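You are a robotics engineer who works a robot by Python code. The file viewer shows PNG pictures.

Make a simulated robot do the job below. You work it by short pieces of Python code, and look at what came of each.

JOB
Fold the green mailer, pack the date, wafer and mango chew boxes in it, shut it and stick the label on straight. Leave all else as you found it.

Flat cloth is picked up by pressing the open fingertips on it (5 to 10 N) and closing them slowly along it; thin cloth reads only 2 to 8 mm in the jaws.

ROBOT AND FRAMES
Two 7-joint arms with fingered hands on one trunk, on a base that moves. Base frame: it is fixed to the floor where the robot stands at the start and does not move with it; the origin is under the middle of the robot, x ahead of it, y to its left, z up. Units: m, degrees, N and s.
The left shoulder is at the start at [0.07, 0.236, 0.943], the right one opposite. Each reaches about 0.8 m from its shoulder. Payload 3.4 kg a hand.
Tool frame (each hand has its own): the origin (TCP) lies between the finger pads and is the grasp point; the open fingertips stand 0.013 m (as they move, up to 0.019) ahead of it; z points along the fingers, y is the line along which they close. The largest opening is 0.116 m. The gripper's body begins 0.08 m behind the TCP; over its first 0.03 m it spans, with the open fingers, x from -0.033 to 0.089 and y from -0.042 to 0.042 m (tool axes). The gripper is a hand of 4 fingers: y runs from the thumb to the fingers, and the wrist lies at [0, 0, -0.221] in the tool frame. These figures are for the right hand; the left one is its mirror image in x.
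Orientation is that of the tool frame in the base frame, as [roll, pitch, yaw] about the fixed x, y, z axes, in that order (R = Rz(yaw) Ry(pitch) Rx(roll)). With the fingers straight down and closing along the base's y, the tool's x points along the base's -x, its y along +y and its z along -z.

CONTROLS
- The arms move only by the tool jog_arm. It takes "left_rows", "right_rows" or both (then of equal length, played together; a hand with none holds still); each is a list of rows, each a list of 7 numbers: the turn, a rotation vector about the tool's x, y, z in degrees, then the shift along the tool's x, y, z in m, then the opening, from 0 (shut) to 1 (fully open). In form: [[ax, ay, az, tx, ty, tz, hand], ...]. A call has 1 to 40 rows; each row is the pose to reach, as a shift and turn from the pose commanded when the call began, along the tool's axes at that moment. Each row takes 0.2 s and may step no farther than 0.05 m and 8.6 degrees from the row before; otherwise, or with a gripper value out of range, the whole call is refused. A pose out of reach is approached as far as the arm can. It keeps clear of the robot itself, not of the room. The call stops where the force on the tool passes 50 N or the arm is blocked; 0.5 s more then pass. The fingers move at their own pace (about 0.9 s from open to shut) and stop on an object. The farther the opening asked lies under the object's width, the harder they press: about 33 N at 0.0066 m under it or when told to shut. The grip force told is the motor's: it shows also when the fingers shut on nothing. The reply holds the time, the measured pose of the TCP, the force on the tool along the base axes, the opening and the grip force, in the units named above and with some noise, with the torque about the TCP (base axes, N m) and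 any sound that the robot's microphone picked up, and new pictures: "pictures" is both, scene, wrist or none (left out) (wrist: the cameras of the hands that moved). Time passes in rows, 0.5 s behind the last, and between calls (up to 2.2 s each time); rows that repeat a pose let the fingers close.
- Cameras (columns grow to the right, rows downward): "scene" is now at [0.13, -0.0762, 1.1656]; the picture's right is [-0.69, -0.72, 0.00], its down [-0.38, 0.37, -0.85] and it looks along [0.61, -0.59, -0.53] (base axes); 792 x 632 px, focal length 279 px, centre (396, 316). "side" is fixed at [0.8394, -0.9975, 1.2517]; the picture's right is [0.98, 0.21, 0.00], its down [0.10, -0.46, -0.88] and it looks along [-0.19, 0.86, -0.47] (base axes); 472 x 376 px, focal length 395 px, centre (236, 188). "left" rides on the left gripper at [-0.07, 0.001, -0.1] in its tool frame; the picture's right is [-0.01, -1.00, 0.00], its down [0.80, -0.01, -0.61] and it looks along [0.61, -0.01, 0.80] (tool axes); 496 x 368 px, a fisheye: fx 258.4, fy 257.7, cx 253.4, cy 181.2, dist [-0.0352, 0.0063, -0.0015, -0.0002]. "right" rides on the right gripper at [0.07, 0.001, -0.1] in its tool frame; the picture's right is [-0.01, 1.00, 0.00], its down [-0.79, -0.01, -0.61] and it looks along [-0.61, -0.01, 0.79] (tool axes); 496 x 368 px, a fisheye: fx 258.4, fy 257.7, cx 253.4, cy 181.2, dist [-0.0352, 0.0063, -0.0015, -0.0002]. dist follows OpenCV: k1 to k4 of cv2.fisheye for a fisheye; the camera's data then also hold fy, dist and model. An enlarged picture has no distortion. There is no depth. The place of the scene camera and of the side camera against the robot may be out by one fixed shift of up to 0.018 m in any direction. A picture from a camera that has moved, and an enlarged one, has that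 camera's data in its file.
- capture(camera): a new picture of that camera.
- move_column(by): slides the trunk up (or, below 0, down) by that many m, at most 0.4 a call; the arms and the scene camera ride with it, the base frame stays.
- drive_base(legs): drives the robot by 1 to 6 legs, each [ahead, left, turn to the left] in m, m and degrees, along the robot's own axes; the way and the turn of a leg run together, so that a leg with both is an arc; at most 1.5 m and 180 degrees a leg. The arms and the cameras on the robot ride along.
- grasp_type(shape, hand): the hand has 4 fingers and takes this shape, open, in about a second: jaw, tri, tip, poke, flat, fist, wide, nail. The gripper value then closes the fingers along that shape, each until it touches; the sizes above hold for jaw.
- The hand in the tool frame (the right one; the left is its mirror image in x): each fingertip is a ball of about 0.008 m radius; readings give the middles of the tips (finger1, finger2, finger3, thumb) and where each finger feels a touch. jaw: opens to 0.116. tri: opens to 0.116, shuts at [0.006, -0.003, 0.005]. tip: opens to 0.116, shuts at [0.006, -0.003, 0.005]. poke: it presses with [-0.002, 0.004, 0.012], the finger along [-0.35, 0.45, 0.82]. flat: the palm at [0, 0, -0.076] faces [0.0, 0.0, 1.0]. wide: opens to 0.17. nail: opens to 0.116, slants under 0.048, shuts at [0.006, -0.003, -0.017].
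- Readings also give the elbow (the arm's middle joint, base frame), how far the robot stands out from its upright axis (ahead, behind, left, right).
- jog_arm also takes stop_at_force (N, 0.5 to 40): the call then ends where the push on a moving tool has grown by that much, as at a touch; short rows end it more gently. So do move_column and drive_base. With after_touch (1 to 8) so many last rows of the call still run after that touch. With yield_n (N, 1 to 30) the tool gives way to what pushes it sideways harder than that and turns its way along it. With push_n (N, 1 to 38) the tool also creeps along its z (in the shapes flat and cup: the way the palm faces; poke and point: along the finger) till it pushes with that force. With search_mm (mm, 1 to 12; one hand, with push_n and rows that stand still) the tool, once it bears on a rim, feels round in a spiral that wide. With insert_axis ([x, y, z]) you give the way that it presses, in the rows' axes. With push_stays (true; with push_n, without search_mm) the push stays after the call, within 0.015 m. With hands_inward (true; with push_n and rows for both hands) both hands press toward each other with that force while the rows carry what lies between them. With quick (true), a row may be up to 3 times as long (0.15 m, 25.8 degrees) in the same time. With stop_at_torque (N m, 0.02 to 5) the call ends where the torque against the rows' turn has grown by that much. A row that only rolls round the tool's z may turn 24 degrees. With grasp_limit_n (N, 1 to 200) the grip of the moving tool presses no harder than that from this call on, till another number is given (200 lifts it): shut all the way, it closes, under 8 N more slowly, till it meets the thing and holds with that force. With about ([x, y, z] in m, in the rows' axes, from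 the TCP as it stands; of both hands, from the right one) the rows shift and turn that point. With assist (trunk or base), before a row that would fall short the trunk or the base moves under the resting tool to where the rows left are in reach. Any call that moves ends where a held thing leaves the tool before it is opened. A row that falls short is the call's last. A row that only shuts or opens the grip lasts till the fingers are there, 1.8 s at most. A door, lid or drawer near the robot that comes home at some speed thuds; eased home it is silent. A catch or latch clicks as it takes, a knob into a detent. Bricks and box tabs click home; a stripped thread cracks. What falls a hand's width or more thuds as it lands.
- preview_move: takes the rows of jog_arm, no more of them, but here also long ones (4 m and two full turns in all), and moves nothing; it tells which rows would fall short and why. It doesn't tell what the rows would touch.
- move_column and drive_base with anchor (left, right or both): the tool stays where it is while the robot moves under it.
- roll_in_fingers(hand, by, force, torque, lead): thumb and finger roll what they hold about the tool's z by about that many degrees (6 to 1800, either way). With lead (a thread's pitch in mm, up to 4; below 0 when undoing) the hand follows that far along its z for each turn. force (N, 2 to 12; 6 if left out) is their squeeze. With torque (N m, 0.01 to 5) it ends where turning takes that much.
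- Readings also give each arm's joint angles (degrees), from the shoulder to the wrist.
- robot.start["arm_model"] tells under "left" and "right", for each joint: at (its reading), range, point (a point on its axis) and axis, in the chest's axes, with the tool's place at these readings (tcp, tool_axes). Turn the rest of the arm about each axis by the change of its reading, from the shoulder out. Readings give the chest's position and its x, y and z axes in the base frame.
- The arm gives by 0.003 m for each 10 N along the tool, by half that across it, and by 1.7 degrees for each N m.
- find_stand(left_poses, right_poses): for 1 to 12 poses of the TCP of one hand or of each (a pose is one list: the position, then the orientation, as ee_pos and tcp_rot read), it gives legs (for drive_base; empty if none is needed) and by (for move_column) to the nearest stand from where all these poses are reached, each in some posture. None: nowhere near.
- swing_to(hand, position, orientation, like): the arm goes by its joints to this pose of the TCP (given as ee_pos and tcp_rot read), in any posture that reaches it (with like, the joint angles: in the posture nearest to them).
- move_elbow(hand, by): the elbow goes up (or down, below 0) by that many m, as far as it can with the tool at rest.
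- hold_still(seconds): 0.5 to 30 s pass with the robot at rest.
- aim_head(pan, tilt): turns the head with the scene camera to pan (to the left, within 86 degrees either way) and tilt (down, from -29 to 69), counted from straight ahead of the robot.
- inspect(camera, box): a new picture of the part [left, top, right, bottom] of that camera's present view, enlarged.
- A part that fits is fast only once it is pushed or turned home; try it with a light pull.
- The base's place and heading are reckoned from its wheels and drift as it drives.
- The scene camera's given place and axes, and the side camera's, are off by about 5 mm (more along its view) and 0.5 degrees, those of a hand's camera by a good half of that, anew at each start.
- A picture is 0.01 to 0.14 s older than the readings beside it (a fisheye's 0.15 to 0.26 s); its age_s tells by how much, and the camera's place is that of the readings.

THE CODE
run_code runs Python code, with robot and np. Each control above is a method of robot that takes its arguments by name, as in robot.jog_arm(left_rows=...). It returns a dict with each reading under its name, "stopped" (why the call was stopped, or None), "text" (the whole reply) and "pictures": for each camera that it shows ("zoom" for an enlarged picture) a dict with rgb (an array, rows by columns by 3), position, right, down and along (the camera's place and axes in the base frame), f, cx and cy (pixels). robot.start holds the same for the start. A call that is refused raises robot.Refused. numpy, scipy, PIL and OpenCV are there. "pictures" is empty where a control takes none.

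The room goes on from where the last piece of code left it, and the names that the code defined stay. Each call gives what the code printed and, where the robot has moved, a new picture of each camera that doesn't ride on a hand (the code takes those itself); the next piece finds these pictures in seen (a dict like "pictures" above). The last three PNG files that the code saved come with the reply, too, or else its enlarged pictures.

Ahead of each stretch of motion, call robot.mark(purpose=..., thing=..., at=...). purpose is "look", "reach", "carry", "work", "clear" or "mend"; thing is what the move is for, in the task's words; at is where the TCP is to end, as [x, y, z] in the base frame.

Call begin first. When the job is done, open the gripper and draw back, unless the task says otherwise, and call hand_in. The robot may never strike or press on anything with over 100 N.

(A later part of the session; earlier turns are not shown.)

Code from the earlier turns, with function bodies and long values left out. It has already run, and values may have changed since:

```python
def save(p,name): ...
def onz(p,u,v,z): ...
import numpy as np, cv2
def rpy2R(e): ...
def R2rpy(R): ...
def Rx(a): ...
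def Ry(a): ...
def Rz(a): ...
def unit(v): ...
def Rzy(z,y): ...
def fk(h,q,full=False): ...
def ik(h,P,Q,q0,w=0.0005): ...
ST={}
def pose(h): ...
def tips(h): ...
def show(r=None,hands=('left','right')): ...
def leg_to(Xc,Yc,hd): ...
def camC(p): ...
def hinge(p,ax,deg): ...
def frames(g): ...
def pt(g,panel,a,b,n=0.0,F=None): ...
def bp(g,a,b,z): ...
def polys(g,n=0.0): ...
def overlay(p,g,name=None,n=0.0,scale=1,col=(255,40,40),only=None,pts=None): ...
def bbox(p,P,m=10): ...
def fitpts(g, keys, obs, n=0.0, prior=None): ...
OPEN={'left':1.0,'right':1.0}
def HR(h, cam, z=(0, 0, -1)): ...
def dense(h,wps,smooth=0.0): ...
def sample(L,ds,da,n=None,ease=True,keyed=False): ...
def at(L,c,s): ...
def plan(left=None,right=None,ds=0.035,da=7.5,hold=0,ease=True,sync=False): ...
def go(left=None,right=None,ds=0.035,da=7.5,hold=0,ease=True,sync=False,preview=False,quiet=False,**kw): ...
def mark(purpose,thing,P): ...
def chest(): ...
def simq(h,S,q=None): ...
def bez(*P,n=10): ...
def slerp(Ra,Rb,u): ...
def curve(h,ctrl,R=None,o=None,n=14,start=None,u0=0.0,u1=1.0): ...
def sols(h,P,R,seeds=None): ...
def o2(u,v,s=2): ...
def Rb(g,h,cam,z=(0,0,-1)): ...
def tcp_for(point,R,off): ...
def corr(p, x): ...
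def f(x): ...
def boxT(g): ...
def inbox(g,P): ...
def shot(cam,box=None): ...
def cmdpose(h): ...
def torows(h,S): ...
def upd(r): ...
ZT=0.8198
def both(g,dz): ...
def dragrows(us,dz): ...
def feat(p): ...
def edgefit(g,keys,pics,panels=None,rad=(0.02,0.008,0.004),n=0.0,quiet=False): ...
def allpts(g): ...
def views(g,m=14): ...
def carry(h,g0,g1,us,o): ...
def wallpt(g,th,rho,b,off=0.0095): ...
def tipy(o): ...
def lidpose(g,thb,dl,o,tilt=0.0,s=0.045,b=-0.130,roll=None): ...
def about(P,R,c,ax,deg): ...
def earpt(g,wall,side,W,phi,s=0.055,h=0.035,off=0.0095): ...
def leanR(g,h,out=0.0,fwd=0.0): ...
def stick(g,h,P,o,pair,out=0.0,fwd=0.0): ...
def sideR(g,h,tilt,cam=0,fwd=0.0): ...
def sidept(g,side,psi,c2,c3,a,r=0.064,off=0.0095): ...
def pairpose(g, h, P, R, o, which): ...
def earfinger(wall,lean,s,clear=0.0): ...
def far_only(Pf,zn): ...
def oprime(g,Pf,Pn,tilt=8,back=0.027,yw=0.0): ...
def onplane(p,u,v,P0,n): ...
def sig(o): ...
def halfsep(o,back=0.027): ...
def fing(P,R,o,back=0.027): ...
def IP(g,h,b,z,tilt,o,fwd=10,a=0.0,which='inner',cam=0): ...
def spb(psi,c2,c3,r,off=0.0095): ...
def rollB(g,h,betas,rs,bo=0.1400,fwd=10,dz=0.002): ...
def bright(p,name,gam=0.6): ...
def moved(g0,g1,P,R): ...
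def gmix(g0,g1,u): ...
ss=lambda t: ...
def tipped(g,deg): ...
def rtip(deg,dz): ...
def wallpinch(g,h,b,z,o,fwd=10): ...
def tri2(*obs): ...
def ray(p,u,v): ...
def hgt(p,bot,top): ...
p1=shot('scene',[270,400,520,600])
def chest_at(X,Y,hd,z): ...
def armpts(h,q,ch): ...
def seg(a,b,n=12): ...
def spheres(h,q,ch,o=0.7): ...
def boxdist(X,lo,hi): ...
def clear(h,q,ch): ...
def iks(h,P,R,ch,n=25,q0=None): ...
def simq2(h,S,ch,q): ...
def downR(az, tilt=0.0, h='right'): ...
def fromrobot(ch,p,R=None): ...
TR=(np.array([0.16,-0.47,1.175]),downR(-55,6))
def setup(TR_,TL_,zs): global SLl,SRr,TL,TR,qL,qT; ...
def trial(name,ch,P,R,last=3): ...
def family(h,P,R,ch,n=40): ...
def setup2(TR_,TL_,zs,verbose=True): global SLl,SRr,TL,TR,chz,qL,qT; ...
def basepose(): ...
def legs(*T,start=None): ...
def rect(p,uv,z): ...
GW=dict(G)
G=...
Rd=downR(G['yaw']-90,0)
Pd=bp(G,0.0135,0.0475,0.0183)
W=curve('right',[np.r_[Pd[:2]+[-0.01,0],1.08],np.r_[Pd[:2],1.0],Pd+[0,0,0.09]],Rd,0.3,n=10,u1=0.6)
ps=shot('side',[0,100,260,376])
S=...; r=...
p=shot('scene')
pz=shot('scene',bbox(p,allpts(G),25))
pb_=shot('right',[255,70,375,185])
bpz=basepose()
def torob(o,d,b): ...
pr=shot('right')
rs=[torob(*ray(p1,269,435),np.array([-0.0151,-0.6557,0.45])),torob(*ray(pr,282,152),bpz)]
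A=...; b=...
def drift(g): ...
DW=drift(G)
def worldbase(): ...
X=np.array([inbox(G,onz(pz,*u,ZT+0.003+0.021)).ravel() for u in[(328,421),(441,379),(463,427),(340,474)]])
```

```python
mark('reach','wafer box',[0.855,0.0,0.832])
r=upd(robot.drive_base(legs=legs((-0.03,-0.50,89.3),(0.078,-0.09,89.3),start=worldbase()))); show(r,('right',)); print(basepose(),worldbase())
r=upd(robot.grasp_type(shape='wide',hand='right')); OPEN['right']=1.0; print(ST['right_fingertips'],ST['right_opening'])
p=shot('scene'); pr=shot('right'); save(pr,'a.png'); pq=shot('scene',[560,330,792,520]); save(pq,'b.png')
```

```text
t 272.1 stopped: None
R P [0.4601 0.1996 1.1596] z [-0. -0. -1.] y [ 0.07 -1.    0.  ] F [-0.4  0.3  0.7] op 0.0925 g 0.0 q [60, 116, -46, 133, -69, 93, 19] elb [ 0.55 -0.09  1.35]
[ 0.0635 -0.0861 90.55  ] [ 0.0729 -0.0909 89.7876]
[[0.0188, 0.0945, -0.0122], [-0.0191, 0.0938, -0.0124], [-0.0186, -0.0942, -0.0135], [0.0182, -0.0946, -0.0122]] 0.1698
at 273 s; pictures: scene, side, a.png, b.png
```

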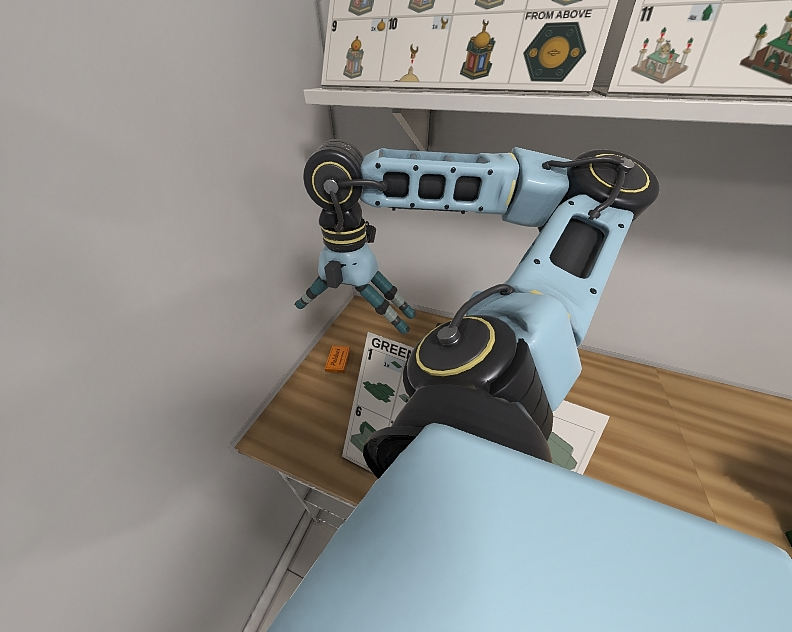

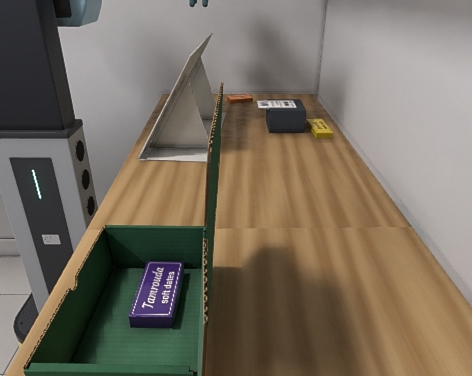

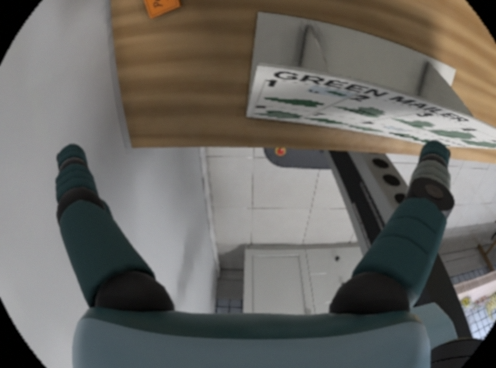

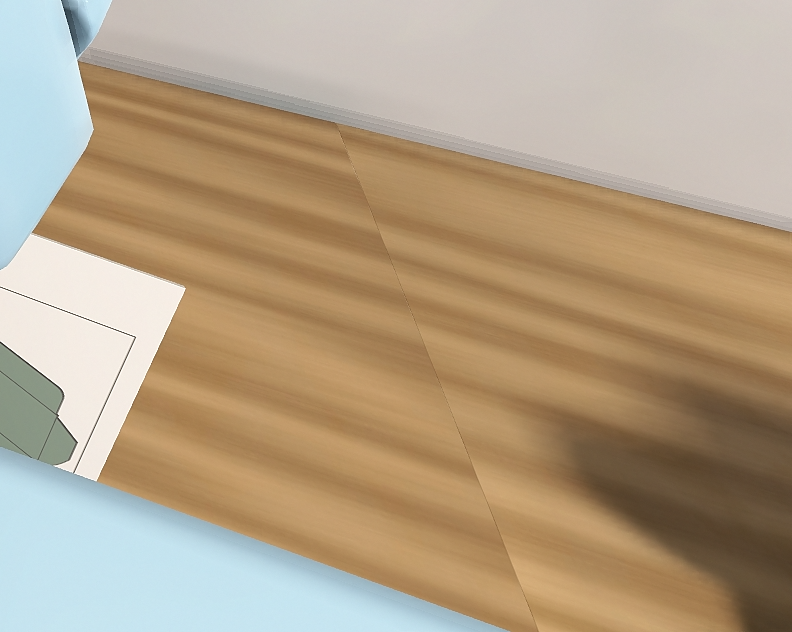

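```python
co,_=rect(p,[(331,346),(349,347),(343,370),(325,367)],ZT+0.0145)
print('corner',onz(p,235,447,ZT),onz(pr,132,147,ZT),'seam back',onz(pq,338,123,ZT),'card',onz(pq,185,288,1.082),onz(p,368,332,1.082))
Yo=(np.linalg.inv(DW)@np.array([0.855,-0.001,0,1]))[:3]; print(Yo)
ch=chest(); P0,R0=pose('right'); Ry_=downR(3.8,6); Py=np.array([Yo[0]-0.003,Yo[1],0.832]); Pa=Py-Ry_[:,2]*0.125
W=curve('right',[np.r_[0.66,0.1,1.17],Pa-Ry_[:,2]*0.15,Pa],Ry_,0.95,n=12)+[(Py-Ry_[:,2]*d,Ry_,0.92) for d in(0.09,0.06,0.03,0)]
for (q,e,a),w in list(zip(simq2('right',W,ch,ST['right_joint angles']),W))[1::2]: print(np.round(q).astype(int),round(e,4),w[0],clear('right',q,ch))
go(right=W,preview=True)
```

```text
centre [0.5898 0.3616 0.8343] len 0.0847 az 19.4 wid 0.0553 az -74.9
corner [0.275  0.4455 0.8198] [0.2728 0.4479 0.8198] seam back [ 0.934  -0.5213  0.8198] card [ 0.4846 -0.2261  1.082 ] [0.5044 0.1985 1.082 ]
[ 0.8444  0.0142 -0.    ]
[ 65 131 -59 125 -71  91  -5] 0.0 [0.555  0.1503 1.1596] {'card': 0.142, 'disp': 0.347, 'wall': 0.253, 'top': 0.404, 'lid': 0.428}
[ 67 136 -68 113 -75  88 -23] 0.0 [0.6406 0.1064 1.1452] {'card': 0.165, 'disp': 0.314, 'wall': 0.236, 'top': 0.389, 'lid': 0.41}
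[ 69 135 -77 100 -78  84 -37] 0.0 [0.7132 0.0686 1.118 ] {'card': 0.187, 'disp': 0.286, 'wall': 0.165, 'top': 0.362, 'lid': 0.407}
[ 71 130 -86  86 -80  78 -47] 0.0 [0.7703 0.039  1.0777] {'card': 0.182, 'disp': 0.245, 'wall': 0.11, 'top': 0.322, 'lid': 0.411}
[ 75 124 -96  74 -79  70 -55] 0.0 [0.8095 0.0199 1.0239] {'card': 0.166, 'disp': 0.191, 'wall': 0.073, 'top': 0.268, 'lid': 0.419}
[  82  117 -112   63  -76   61  -60] 0.0 [0.8284 0.0134 0.9563] {'card': 0.146, 'disp': 0.124, 'wall': 0.056, 'top': 0.2, 'lid': 0.432}
[  96  109 -136   51  -67   53  -66] 0.0 [0.8351 0.0138 0.8917] {'card': 0.12, 'disp': 0.061, 'wall': 0.049, 'top': 0.135, 'lid': 0.456}
[  33   79 -138   29   18   47  -96] 0.0 [0.8414 0.0142 0.832 ] {'card': 0.08, 'disp': 0.005, 'wall': 0.043, 'top': 0.076, 'lid': 0.535}
20 rows; every row is in reach
right fingertips at the last pose, as now bent (base frame): [[0.859, 0.131, 0.846], [0.823, 0.12, 0.842], [0.766, 0.299, 0.842], [0.801, 0.31, 0.845]]
at 273 s; pictures: scene, side
```

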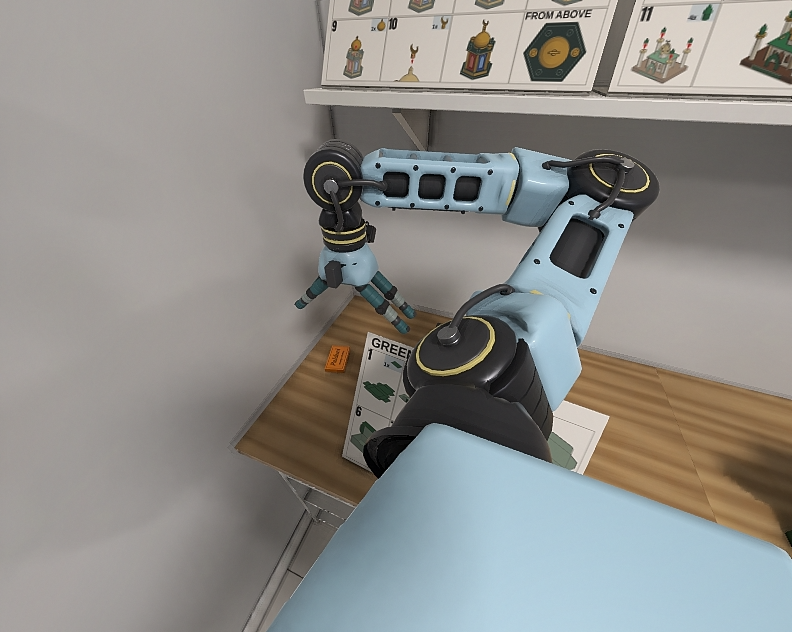

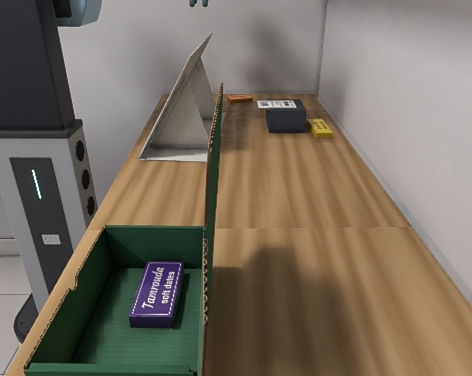

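```python
Ry_=downR(4.8,6); Py=np.array([0.840,0.019,0.832]); Pa=Py-Ry_[:,2]*0.125
W=curve('right',[np.r_[0.66,0.1,1.17],Pa-Ry_[:,2]*0.15,Pa],Ry_,0.95,n=12)
mark('reach','wafer box',Py)
r=go(right=W,ds=0.04); print(ST['right_fingertips'])
pr=shot('right'); save(pr,'a.png')
pz=shot('right',bbox(pr,np.array([[0.842+0.06*i,0.019+0.1*j,ZT] for i in(-1,1) for j in(-1,1)]),2)); save(pz,'b.png')
```

```text
t 276.9 stopped: None
R P [0.8266 0.0191 0.9565] z [ 0.1   0.01 -0.99] y [ 0.08 -1.   -0.  ] F [ 0.6  0.2 -0.4] op 0.1631 g 0.0 q [80, 118, -111, 65, -75, 60, -60] elb [ 0.55 -0.11  1.3 ]
   | right joints allow a turn about the tool's z of: [240.0, -110.0]
[[0.0188, 0.0906, -0.0096], [-0.0189, 0.0897, -0.0103], [-0.0186, -0.0899, -0.0105], [0.0178, -0.0904, -0.0091]]
at 277 s; pictures: scene, side, a.png, b.png
```

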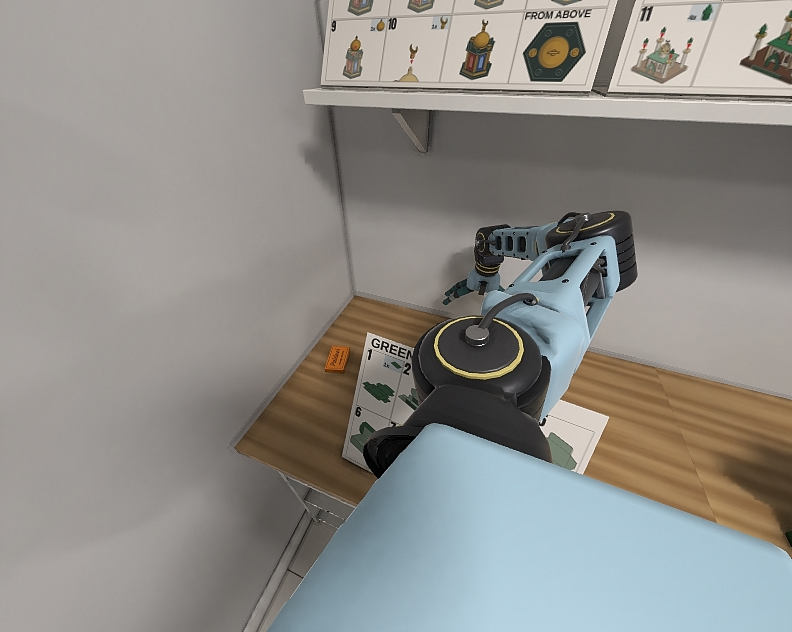

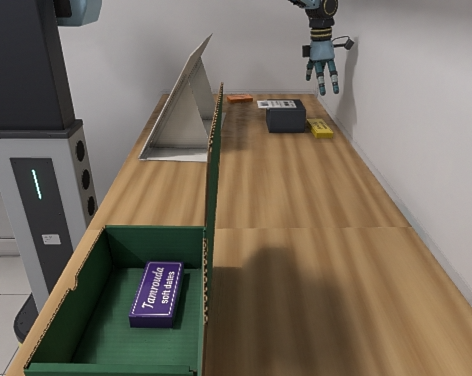

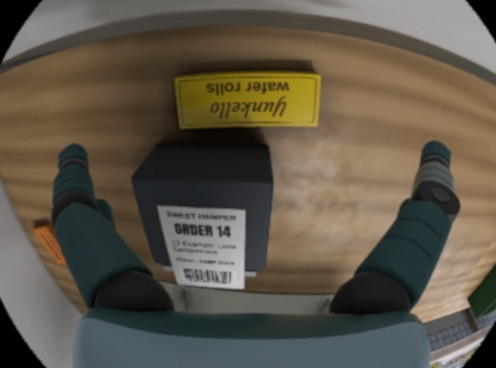

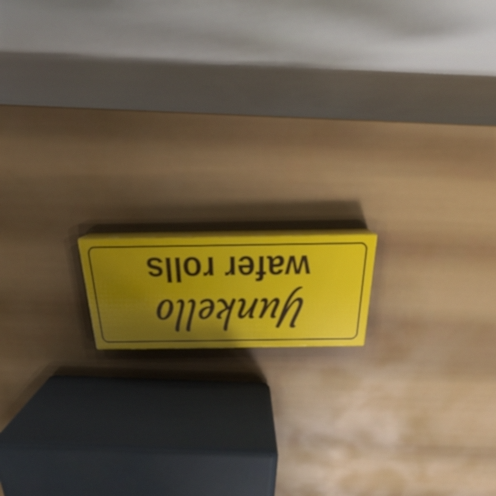

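```python
cY,azY=rect(pz,[(78,239),(377,234),(364,345),(96,349)],ZT+0.017)
print('disp back bottom',onz(pz,55,377,ZT),onz(pz,268,386,ZT),'top',onz(pz,277,454,ZT+0.074),onz(pz,2,445,ZT+0.074))
print('counter back',onz(pz,0,106,ZT),onz(pz,495,125,ZT))
pl_=shot('right',[140,190,280,300]); save(pl_,'a.png')
ps=shot('side',[245,85,315,140]); save(ps,'b.png')
# finger reach of the wide shape
print(np.polyfit([0.066,0.090,0.0942],[0.005,-0.0099,-0.0126],2), np.polyval(np.polyfit([0.066,0.090,0.0942],[0.005,-0.0099,-0.0126],2),[0.072,0.075,0.082]))
```

```text
centre [0.8353 0.0234 0.8368] len 0.0498 az 4.8 wid 0.1308 az -85.0
disp back bottom [0.7808 0.1152 0.8198] [ 0.784  -0.0011  0.8198] top [ 0.7856 -0.0011  0.8938] [0.7817 0.1126 0.8938]
counter back [0.9009 0.1227 0.8198] [ 0.9092 -0.0843  0.8198]
[-0.781  -0.499   0.0413] [ 0.0014 -0.0005 -0.0048]
at 277 s; pictures: a.png, b.png
```

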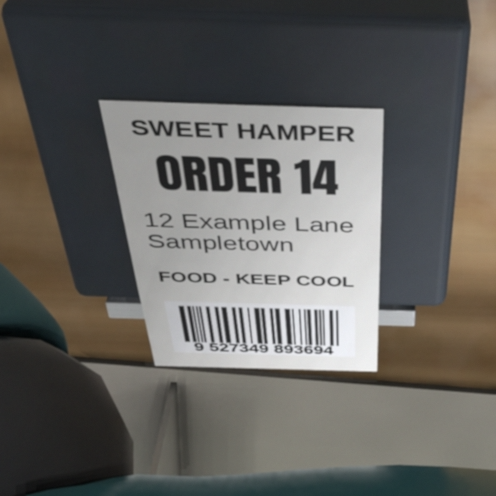

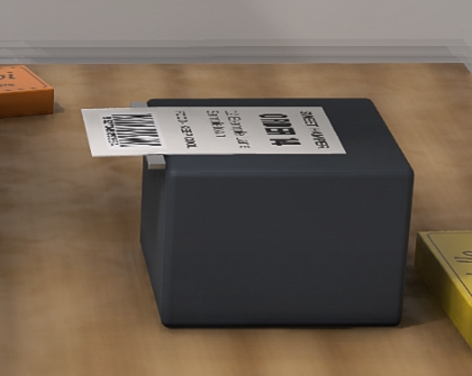

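```python
Ry_=downR(4.9,5); Py=np.r_[cY[:2],ZT+0.0122]; P0,R0=pose('right')
for dz in(0,-0.03,-0.05):
    ch=chest(); ch=(ch[0]+[0,0,dz],ch[1])
    W=[(Py-Ry_[:,2]*d,Ry_,0.92) for d in np.linspace(0.11+dz,0,7)]
    print(dz)
    for (q,e,a),w in list(zip(simq2('right',W,ch,ST['right_joint angles']),W))[2::2]: print(np.round(q).astype(int),round(e,4),w[0],clear('right',q,ch))
```

```text
0
[  88  110 -128   55  -67   54  -65] 0.0 [0.8289 0.0229 0.9051] {'card': 0.131, 'disp': 0.073, 'wall': 0.053, 'top': 0.149, 'lid': 0.455}
[  79   97 -145   47  -34   45  -77] 0.0001 [0.8321 0.0232 0.8685] {'card': 0.127, 'disp': 0.038, 'wall': 0.05, 'top': 0.112, 'lid': 0.503}
[  41   80 -142   33   13   45  -95] 0.0 [0.8353 0.0234 0.832 ] {'card': 0.09, 'disp': 0.004, 'wall': 0.047, 'top': 0.076, 'lid': 0.538}
-0.03
[  86  111 -124   56  -68   56  -64] 0.0 [0.8306 0.023  0.8851] {'card': 0.104, 'disp': 0.054, 'wall': 0.052, 'top': 0.129, 'lid': 0.446}
[  94  107 -137   50  -62   52  -68] 0.0 [0.833  0.0232 0.8586] {'card': 0.093, 'disp': 0.028, 'wall': 0.049, 'top': 0.102, 'lid': 0.46}
[  67   92 -145   43  -16   44  -84] 0.0 [0.8353 0.0234 0.832 ] {'card': 0.093, 'disp': 0.004, 'wall': 0.047, 'top': 0.076, 'lid': 0.516}
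-0.05
[  85  111 -122   57  -69   57  -64] 0.0 [0.8318 0.0231 0.8718] {'card': 0.086, 'disp': 0.041, 'wall': 0.051, 'top': 0.116, 'lid': 0.44}
[  90  108 -131   53  -65   54  -66] 0.0 [0.8335 0.0233 0.8519] {'card': 0.078, 'disp': 0.022, 'wall': 0.049, 'top': 0.096, 'lid': 0.45}
[  98  105 -143   48  -59   52  -69] 0.0 [0.8353 0.0234 0.832 ] {'card': 0.069, 'disp': 0.004, 'wall': 0.047, 'top': 0.076, 'lid': 0.463}
at 277 s; pictures: none, as the robot has not moved
```

```python
mark('reach','wafer box',Py)
r=upd(robot.move_column(by=-0.04))
S=plan(right=[(Py-Ry_[:,2]*0.05,Ry_,0.93),(Py-Ry_[:,2]*0.008,Ry_,0.91),(Py,Ry_,0.90)],ds=0.02)['right']+[(Py,Ry_,0.6),(Py,Ry_,0.6)]
r=upd(robot.jog_arm(right_rows=torows('right',S),grasp_limit_n=14)); OPEN['right']=0.6; show(r,('right',))
print(ST['right_fingertips'],clear('right',ST['right_joint angles'],chest()))
pr=shot('right'); save(pr,'a.png'); save(shot('side',[255,60,365,150]),'b.png')
```

```text
t 280.7 stopped: None
R P [0.8343 0.0234 0.8326] z [ 0.09  0.01 -1.  ] y [ 0.09 -1.   -0.  ] F [-0.1 -0.4  3.3] op 0.1307 g 13.8 q [112, 109, -147, 46, -71, 55, -68] elb [ 0.56 -0.07  1.2 ]
   | left_mean force: [-0.21, -0.07, 0.39]
   | right_mean force: [-0.15, -0.02, 3.23]
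   | right_touch: [[0.0183, 0.0643, -0.0041], [-0.0193, 0.064, -0.0071], [-0.0193, -0.0648, -0.0062], [0.0181, -0.0638, -0.0022]]
   | right joints allow a turn about the tool's z of: [240.0, -100.0]
[[0.0196, 0.0707, 0.0015], [-0.0187, 0.0707, 0.0013], [-0.019, -0.0718, 0.0003], [0.0172, -0.0707, 0.0019]] {'card': 0.064, 'disp': 0.006, 'wall': 0.049, 'top': 0.079, 'lid': 0.454}
at 281 s; pictures: scene, side, a.png, b.png
```

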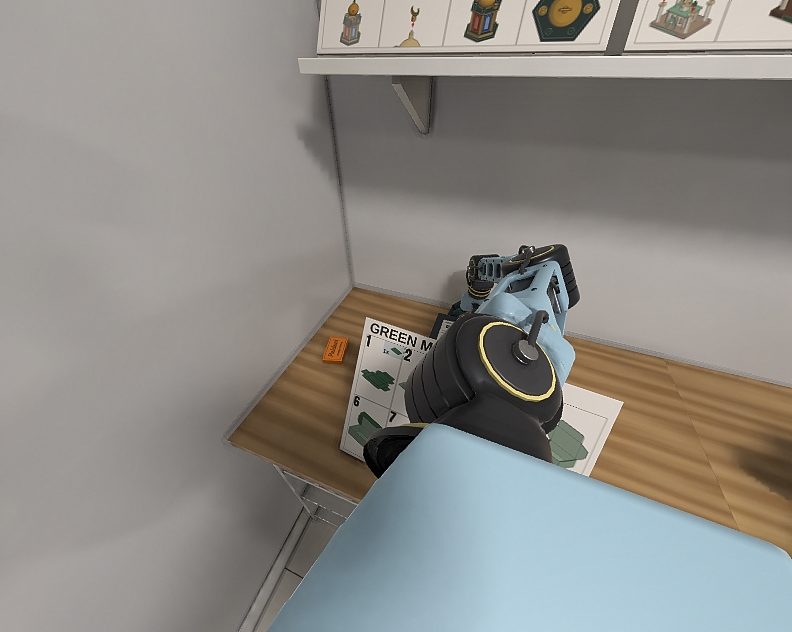

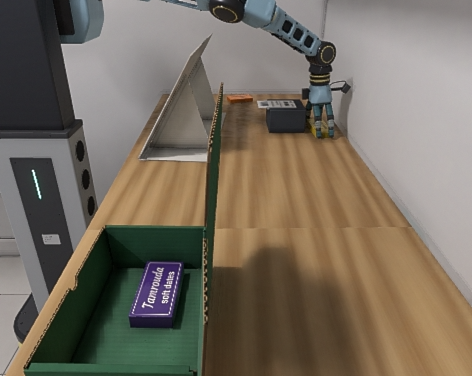

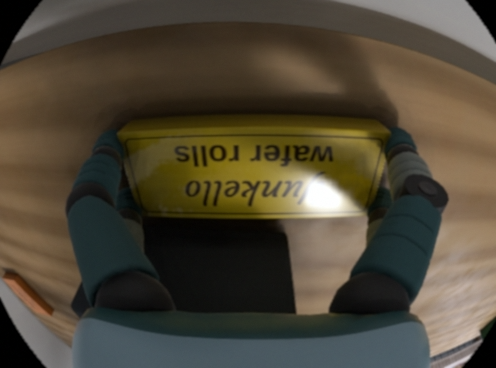

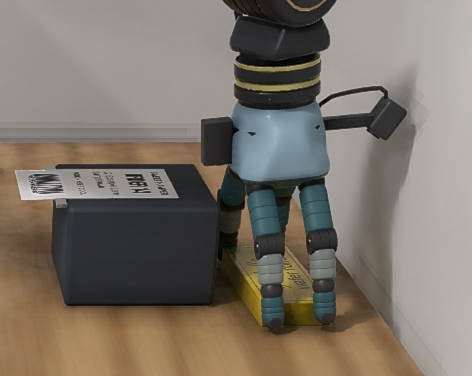

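```python
mark('carry','wafer box',bp(GW,-0.046,0,0.015))
r=upd(robot.move_column(by=0.05)); show(r,('right',)); print(ST['right_fingertips'])
pr=shot('right'); save(pr,'a.png'); save(shot('side',[255,50,365,140]),'b.png')
ch=chest(); P0,R0=pose('right'); PT,RT=fromrobot(ch,TR[0]+[0,0,0.005],downR(-47,5))
W=curve('right',[P0+[-0.005,0,0.17],np.r_[P0[:2]+[-0.12,0.04],1.19],PT],RT,0.6,n=16,u0=0.25)
Q=simq2('right',W,ch,ST['right_joint angles'])
for (q,e,a),w in list(zip(Q,W))[1::3]+[(Q[-1],W[-1])]: print(np.round(q).astype(int),round(e,4),w[0],clear('right',q,ch))
```

```text
t 281.9 stopped: None
R P [0.8334 0.0228 0.8812] z [ 0.08  0.01 -1.  ] y [ 0.09 -1.   -0.  ] F [-0.5 -0.5 -0.8] op 0.1309 g 13.2 q [113, 110, -146, 46, -73, 56, -68] elb [ 0.56 -0.07  1.25]
   | right_touch: [[0.0179, 0.0642, -0.0042], [-0.0188, 0.0644, -0.0071], [-0.0187, -0.0635, -0.0056], [0.0182, -0.063, -0.0026]]
[[0.0196, 0.0707, 0.0015], [-0.0187, 0.0707, 0.0013], [-0.019, -0.0718, 0.0003], [0.018, -0.0711, 0.0014]]
[  97  116 -119   60  -83   65  -61] 0.0 [0.8263 0.0248 0.9432] {'card': 0.13, 'disp': 0.111, 'wall': 0.055, 'top': 0.187, 'lid': 0.431}
[ 87 126 -98  78 -89  76 -55] 0.0 [0.7956 0.0362 1.0274] {'card': 0.152, 'disp': 0.195, 'wall': 0.087, 'top': 0.271, 'lid': 0.402}
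[ 84 132 -85  95 -88  86 -54] 0.0 [0.7398 0.0597 1.0962] {'card': 0.167, 'disp': 0.264, 'wall': 0.145, 'top': 0.34, 'lid': 0.385}
[ 83 135 -75 113 -85  94 -48] 0.0 [0.6577 0.0976 1.1443] {'card': 0.172, 'disp': 0.312, 'wall': 0.232, 'top': 0.388, 'lid': 0.38}
[ 83 128 -67 130 -79  98 -33] 0.0 [0.5483 0.152  1.1667] {'card': 0.147, 'disp': 0.356, 'wall': 0.241, 'top': 0.41, 'lid': 0.404}
[ 81 112 -62 137 -78  99 -17] 0.0 [0.4596 0.1986 1.1645] {'card': 0.155, 'disp': 0.381, 'wall': 0.189, 'top': 0.408, 'lid': 0.465}
at 282 s; pictures: scene, side, a.png, b.png
```

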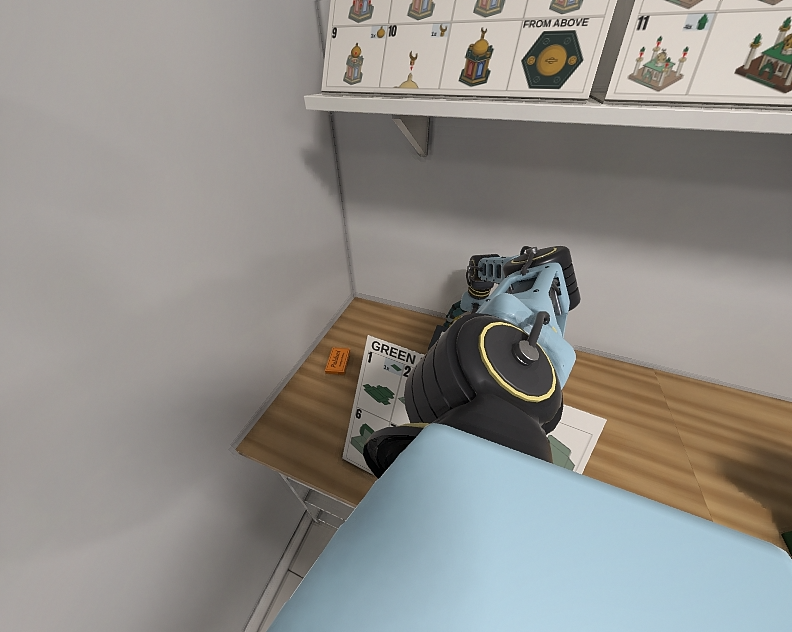

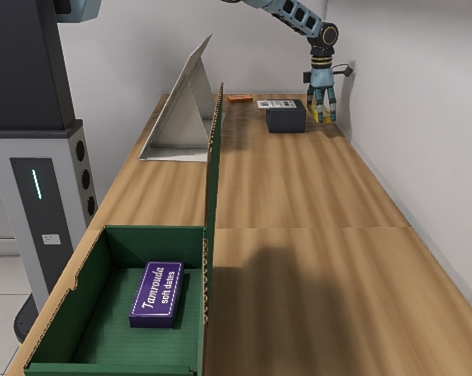

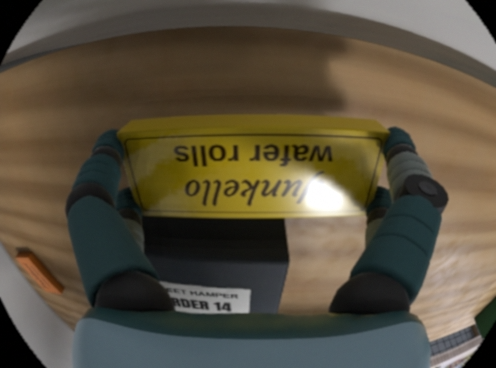

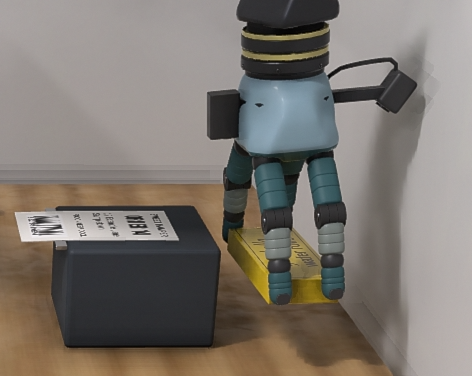

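```python
def setdrift(Pw,Po,ang):
    global DW
    DW=np.eye(4); DW[:3,:3]=Rz(-ang); DW[:2,3]=np.array(Pw[:2])-(Rz(-ang)@np.r_[Po[:2],0])[:2]
setdrift([0.855,-0.001],cY,1.9); print(worldbase())
r=go(right=W,ds=0.04,da=7)
if not r['stopped'] and abs(ST['right_opening']-0.1308)<0.003:
    r=upd(robot.drive_base(legs=legs((-0.03,-0.50,88.7),(-0.075,-0.69,45),start=worldbase()))); show(r,('right',)); print(basepose(),worldbase())
def odoG(g):
    T=np.linalg.inv(DW)@boxT(g); return dict(g,x=T[0,3],y=T[1,3],yaw=np.degrees(np.arctan2(T[1,0],T[0,0])))
G=odoG(dict(GW,F=88))
p=shot('scene'); pz=shot('scene',bbox(p,allpts(G),25)); pr=shot('right')
G=edgefit(G,['x','y','yaw'],[pz,pr],panels=['lid','tuck','dL','dR','oL','B','F','oR'],rad=(0.02,0.012,0.008,0.004))
overlay(pz,G,'a.png'); overlay(pr,G,'b.png')
```

```text
[ 0.0801 -0.0849 88.65  ]
t 286.2 stopped: None
R P [0.4602 0.2027 1.1643] z [ 0.06  0.05 -1.  ] y [ 0.69 -0.72  0.01] F [-0.3  0.1 -0.4] op 0.1304 g 14.2 q [77, 113, -59, 137, -78, 98, -16] elb [ 0.56 -0.09  1.33]
   | right_touch: [[0.0182, 0.0638, -0.0023], [-0.0191, 0.0628, -0.0043], [-0.0197, -0.0657, -0.0052], [0.0179, -0.0643, -0.0019]]
   | right joints allow a turn about the tool's z of: [190.0, -150.0]
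t 291.3 stopped: None
R P [ 0.4206 -0.7632  1.1631] z [ 0.08 -0.01 -1.  ] y [ 0.   -1.    0.01] F [-0.5  0.2 -0.6] op 0.1303 g 13.7 q [77, 113, -59, 137, -78, 98, -17] elb [ 0.29 -1.05  1.33]
   | right_touch: [[0.0183, 0.0638, -0.0015], [-0.0192, 0.0634, -0.0055], [-0.0186, -0.0653, -0.0043], [0.0185, -0.0645, -0.0022]]
[-0.0662 -0.6967 47.35  ] [-0.0699 -0.6909 45.45  ]
{'x': 0.4643, 'y': -0.7631, 'yaw': 0.0958} n [130, 62] med 1.01
at 291 s; pictures: scene, side, a.png, b.png
```

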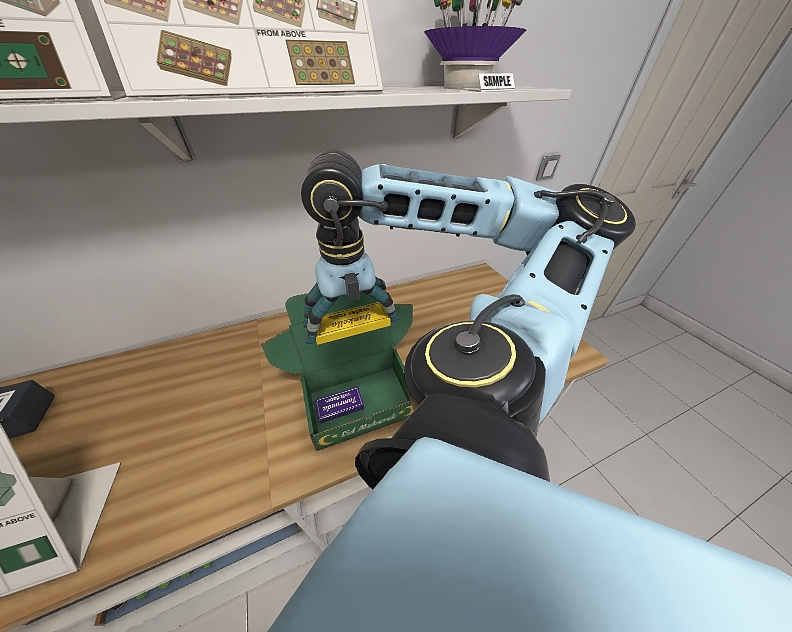

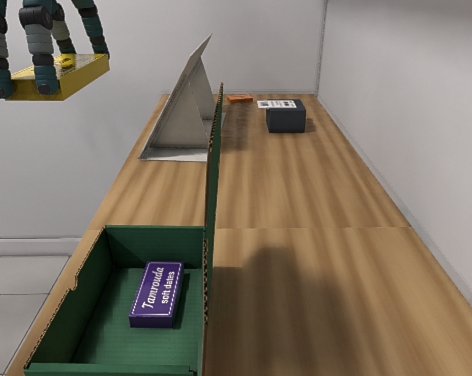

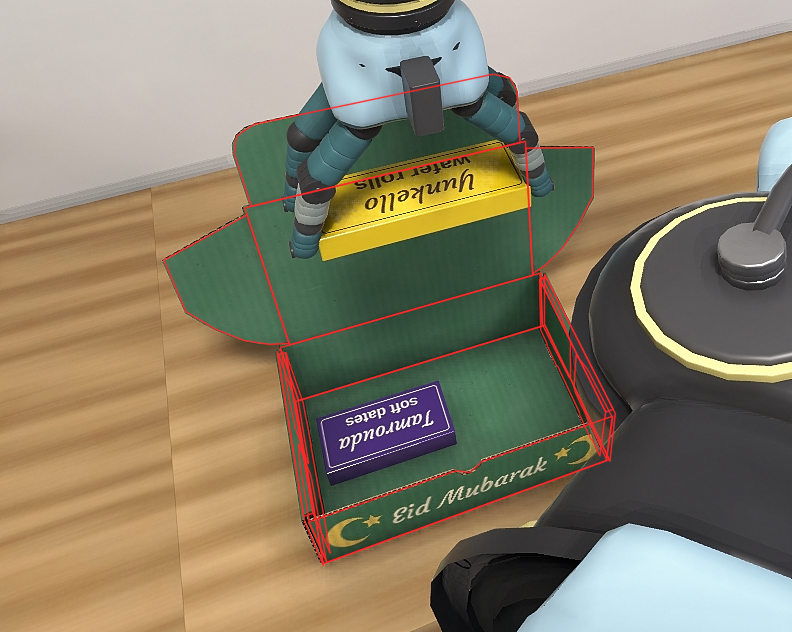

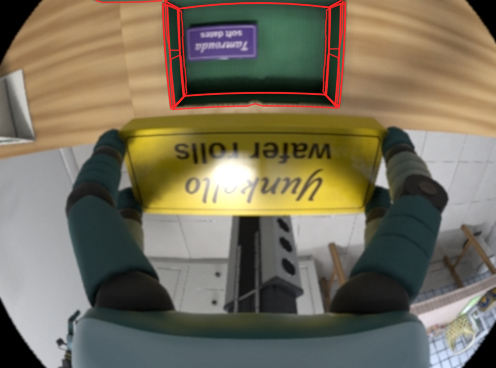

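```python
DW=drift(G)
P,R=pose('right')
pz_=shot('right',[100,100,410,230]); save(pz_,'c.png')
Rd=downR(G['yaw'],2); Pd=bp(G,-0.047,0.025,0.0155)
W=curve('right',[np.r_[Pd[:2]+[-0.003,0],1.05],Pd+[0,0,0.10]],Rd,0.6,n=8,u1=0.8)
mark('carry','wafer box',Pd)
r=go(right=W,ds=0.04)
p=shot('scene'); pz=shot('scene',bbox(p,allpts(G),25)); pr=shot('right'); overlay(pz,G,'a.png'); overlay(pr,G,'b.png',scale=2)
```

```text
t 293.2 stopped: None
R P [ 0.4167 -0.7373  0.937 ] z [ 0.04 -0.   -1.  ] y [-0. -1.  0.] F [ 0.4 -0.5 -0.2] op 0.1302 g 13.7 q [53, 98, -85, 130, -110, 63, -5] elb [ 0.35 -1.    1.3 ]
   | right_touch: [[0.018, 0.063, -0.0008], [-0.0184, 0.0627, -0.0045], [-0.019, -0.0645, -0.0031], [0.0176, -0.0651, -0.0008]]
   | right joints allow a turn about the tool's z of: [180.0, -160.0]
at 293 s; pictures: scene, side, c.png, a.png, b.png
```

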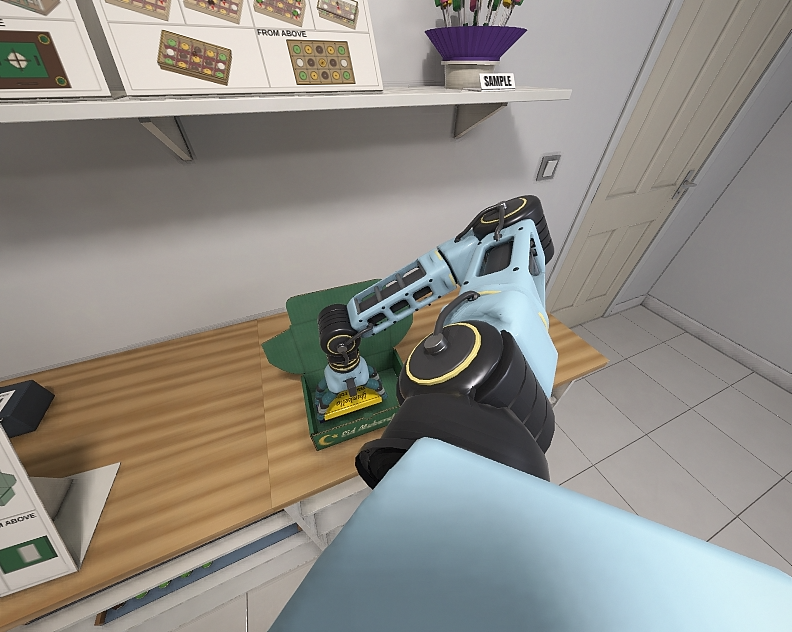

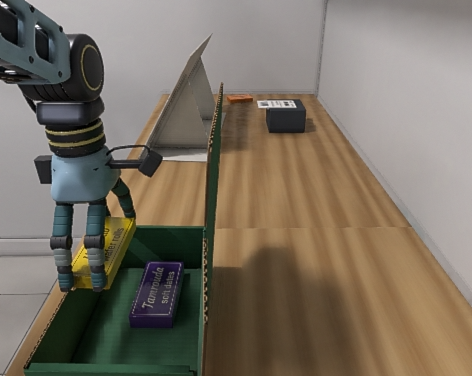

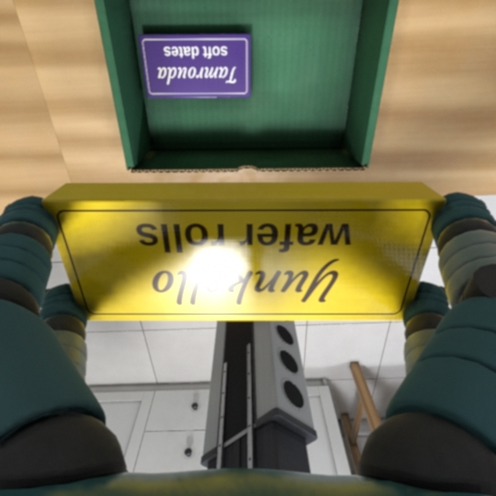

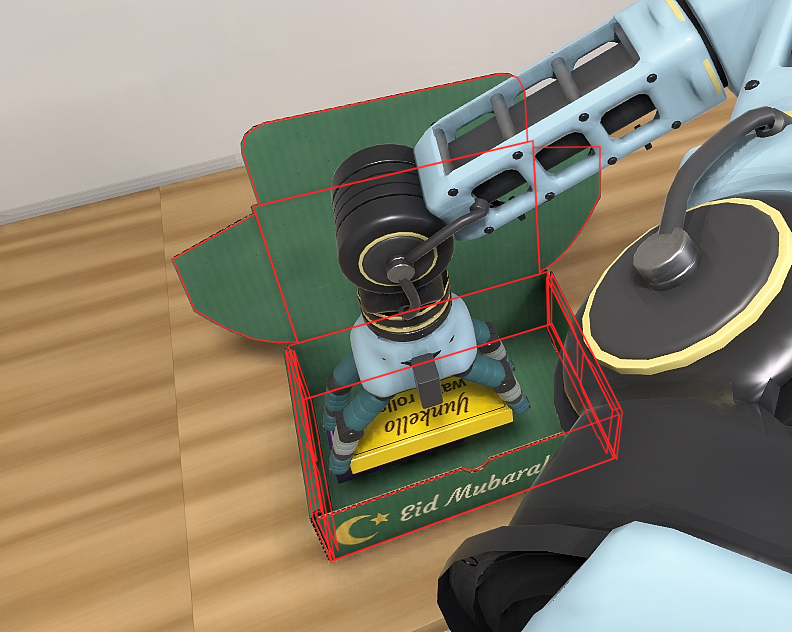

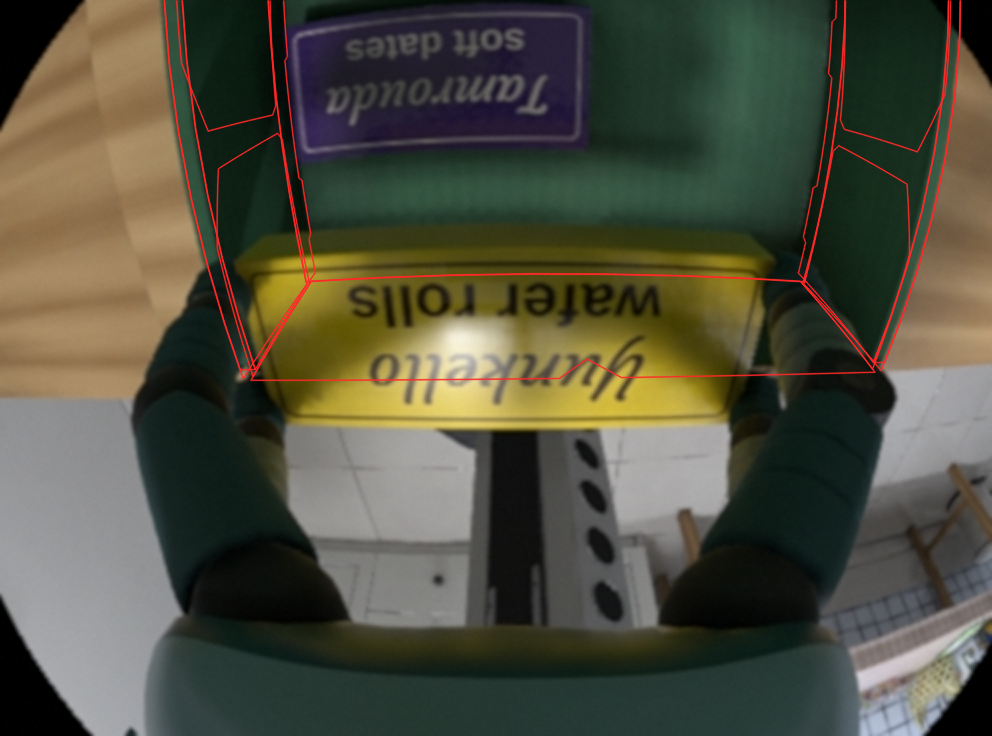

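```python
u2=lambda u,v:((u+0.5)/2-0.5,(v+0.5)/2-0.5)
print('purple',np.array([inbox(G,onz(pr,*u2(*u),ZT+0.024)).ravel() for u in[(287,25),(591,8),(586,147),(303,161)]]))
P,R=pose('right')
for sg,u in((1,(243,274)),(-1,(770,264)),(1,(288,424)),(-1,(728,423))):
    X=onplane(pr,*u2(*u),P-R[:,1]*sg*0.0654,R[:,1]); print('yellow top corner',inbox(G,X).ravel(),R.T@(X-P))
print('front wall top',inbox(G,onz(pr,*u2(765,371),ZT+0.0793)),'tcp',inbox(G,P))
```

```text
purple [[ 0.0422  0.1115  0.0227]
 [ 0.0397 -0.0032  0.0227]
 [-0.0164 -0.0023  0.0227]
 [-0.0163  0.1106  0.0227]]
yellow top corner [-0.0238  0.092   0.117 ] [ 0.0238 -0.0654  0.0005]
yellow top corner [-0.0264 -0.0399  0.1088] [0.0212 0.0654 0.0087]
yellow top corner [-0.0717  0.0922  0.1174] [-0.0237 -0.0654 -0.0017]
yellow top corner [-0.0799 -0.0398  0.1099] [-0.0317  0.0654  0.0057]
front wall top [[-0.0833 -0.068   0.0785]] tcp [[-0.0479  0.0261  0.1168]]
at 293 s; pictures: none, as the robot has not moved
```

```python
Pd=bp(G,-0.0457,0.0245,0.0185)
mark('carry','wafer box',Pd)
S=plan(right=[(Pd+[0,0,0.07],Rd,0.6),(Pd+[0,0,0.012],Rd,0.6)],ds=0.022,ease=False)['right']+[(Pd+[0,0,0.005],Rd,0.6),(Pd+[0,0,0.001],Rd,0.6),(Pd,Rd,0.6)]
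r=upd(robot.jog_arm(right_rows=torows('right',S))); show(r,('right',))
pr=shot('right'); overlay(pr,G,'b.png',scale=2); save(shot('side',[0,150,260,376]),'c.png')
```

```text
t 295.1 stopped: None
R P [ 0.4201 -0.7389  0.8402] z [ 0.03  0.   -1.  ] y [ 0.01 -1.   -0.  ] F [ 0.6  0.1 -0.1] op 0.1301 g 14.4 q [45, 86, -91, 116, -120, 51, -2] elb [ 0.38 -0.97  1.26]
   | right_touch: [[0.0188, 0.0631, -0.001], [-0.0194, 0.0625, -0.0045], [-0.0198, -0.065, -0.0047], [0.0173, -0.0648, -0.001]]
   | right joints allow a turn about the tool's z of: [170.0, -170.0]
at 295 s; pictures: scene, side, b.png, c.png
```

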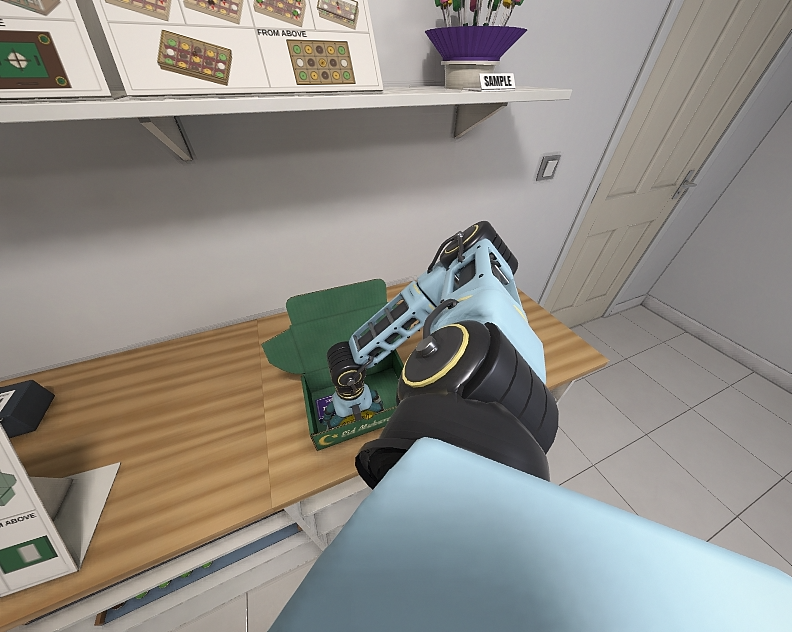

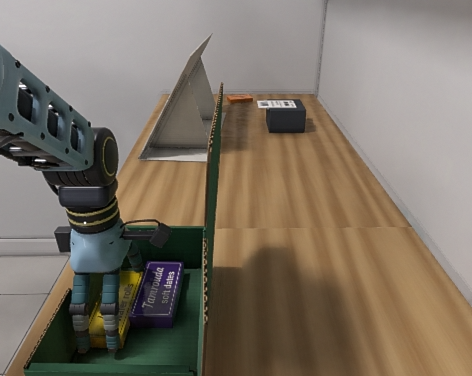

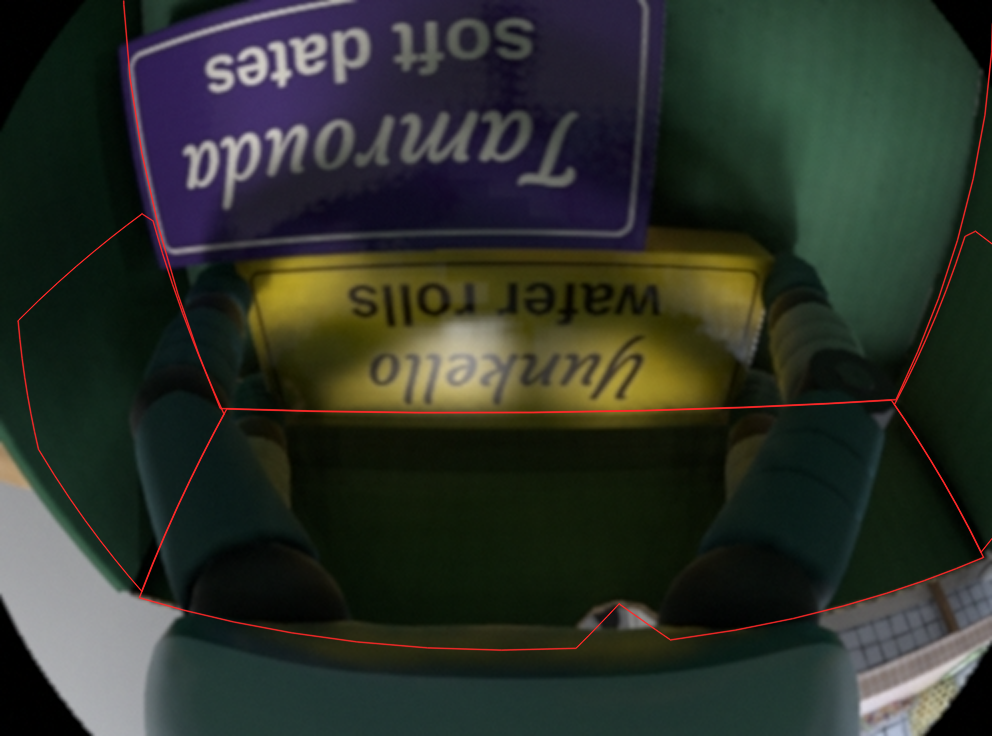

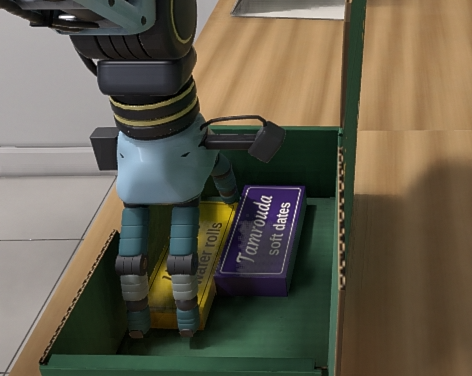

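```python
ch=chest(); PT,RT=fromrobot(ch,TR[0],downR(-74,0))
mark('clear','wafer box',PT)
S=[(Pd+[0,0,-0.0015],Rd,0.6),(Pd+[0,0,-0.0015],Rd,0.82),(Pd+[0,0,0.012],Rd,0.82),(Pd+[0,0,0.045],Rd,0.82),(Pd+[0,0,0.085],Rd,0.82)]
S+=curve('right',[Pd+[0,0,0.18],PT+[0,0,-0.04],PT],RT,0.7,n=7,start=S[-1],u0=0.1)
r=upd(robot.jog_arm(right_rows=torows('right',S))); OPEN['right']=0.7; show(r,('right',))
p=shot('scene'); pz=shot('scene',bbox(p,allpts(G),25)); overlay(pz,G,'a.png'); pr=shot('right'); pq=shot('right',[140,0,380,140]); overlay(pq,G,'b.png')
```

```text
t 298.4 stopped: None
R P [ 0.4157 -0.7615  1.1593] z [ 0.  0. -1.] y [-0.45 -0.89 -0.01] F [ 1.4 -0.1 -0.3] op 0.1143 g 0.1 q [76, 112, -60, 135, -75, 98, 9] elb [ 0.3  -1.04  1.33]
   | right joints allow a turn about the tool's z of: [160.0, -180.0]
at 298 s; pictures: scene, side, a.png, b.png
```

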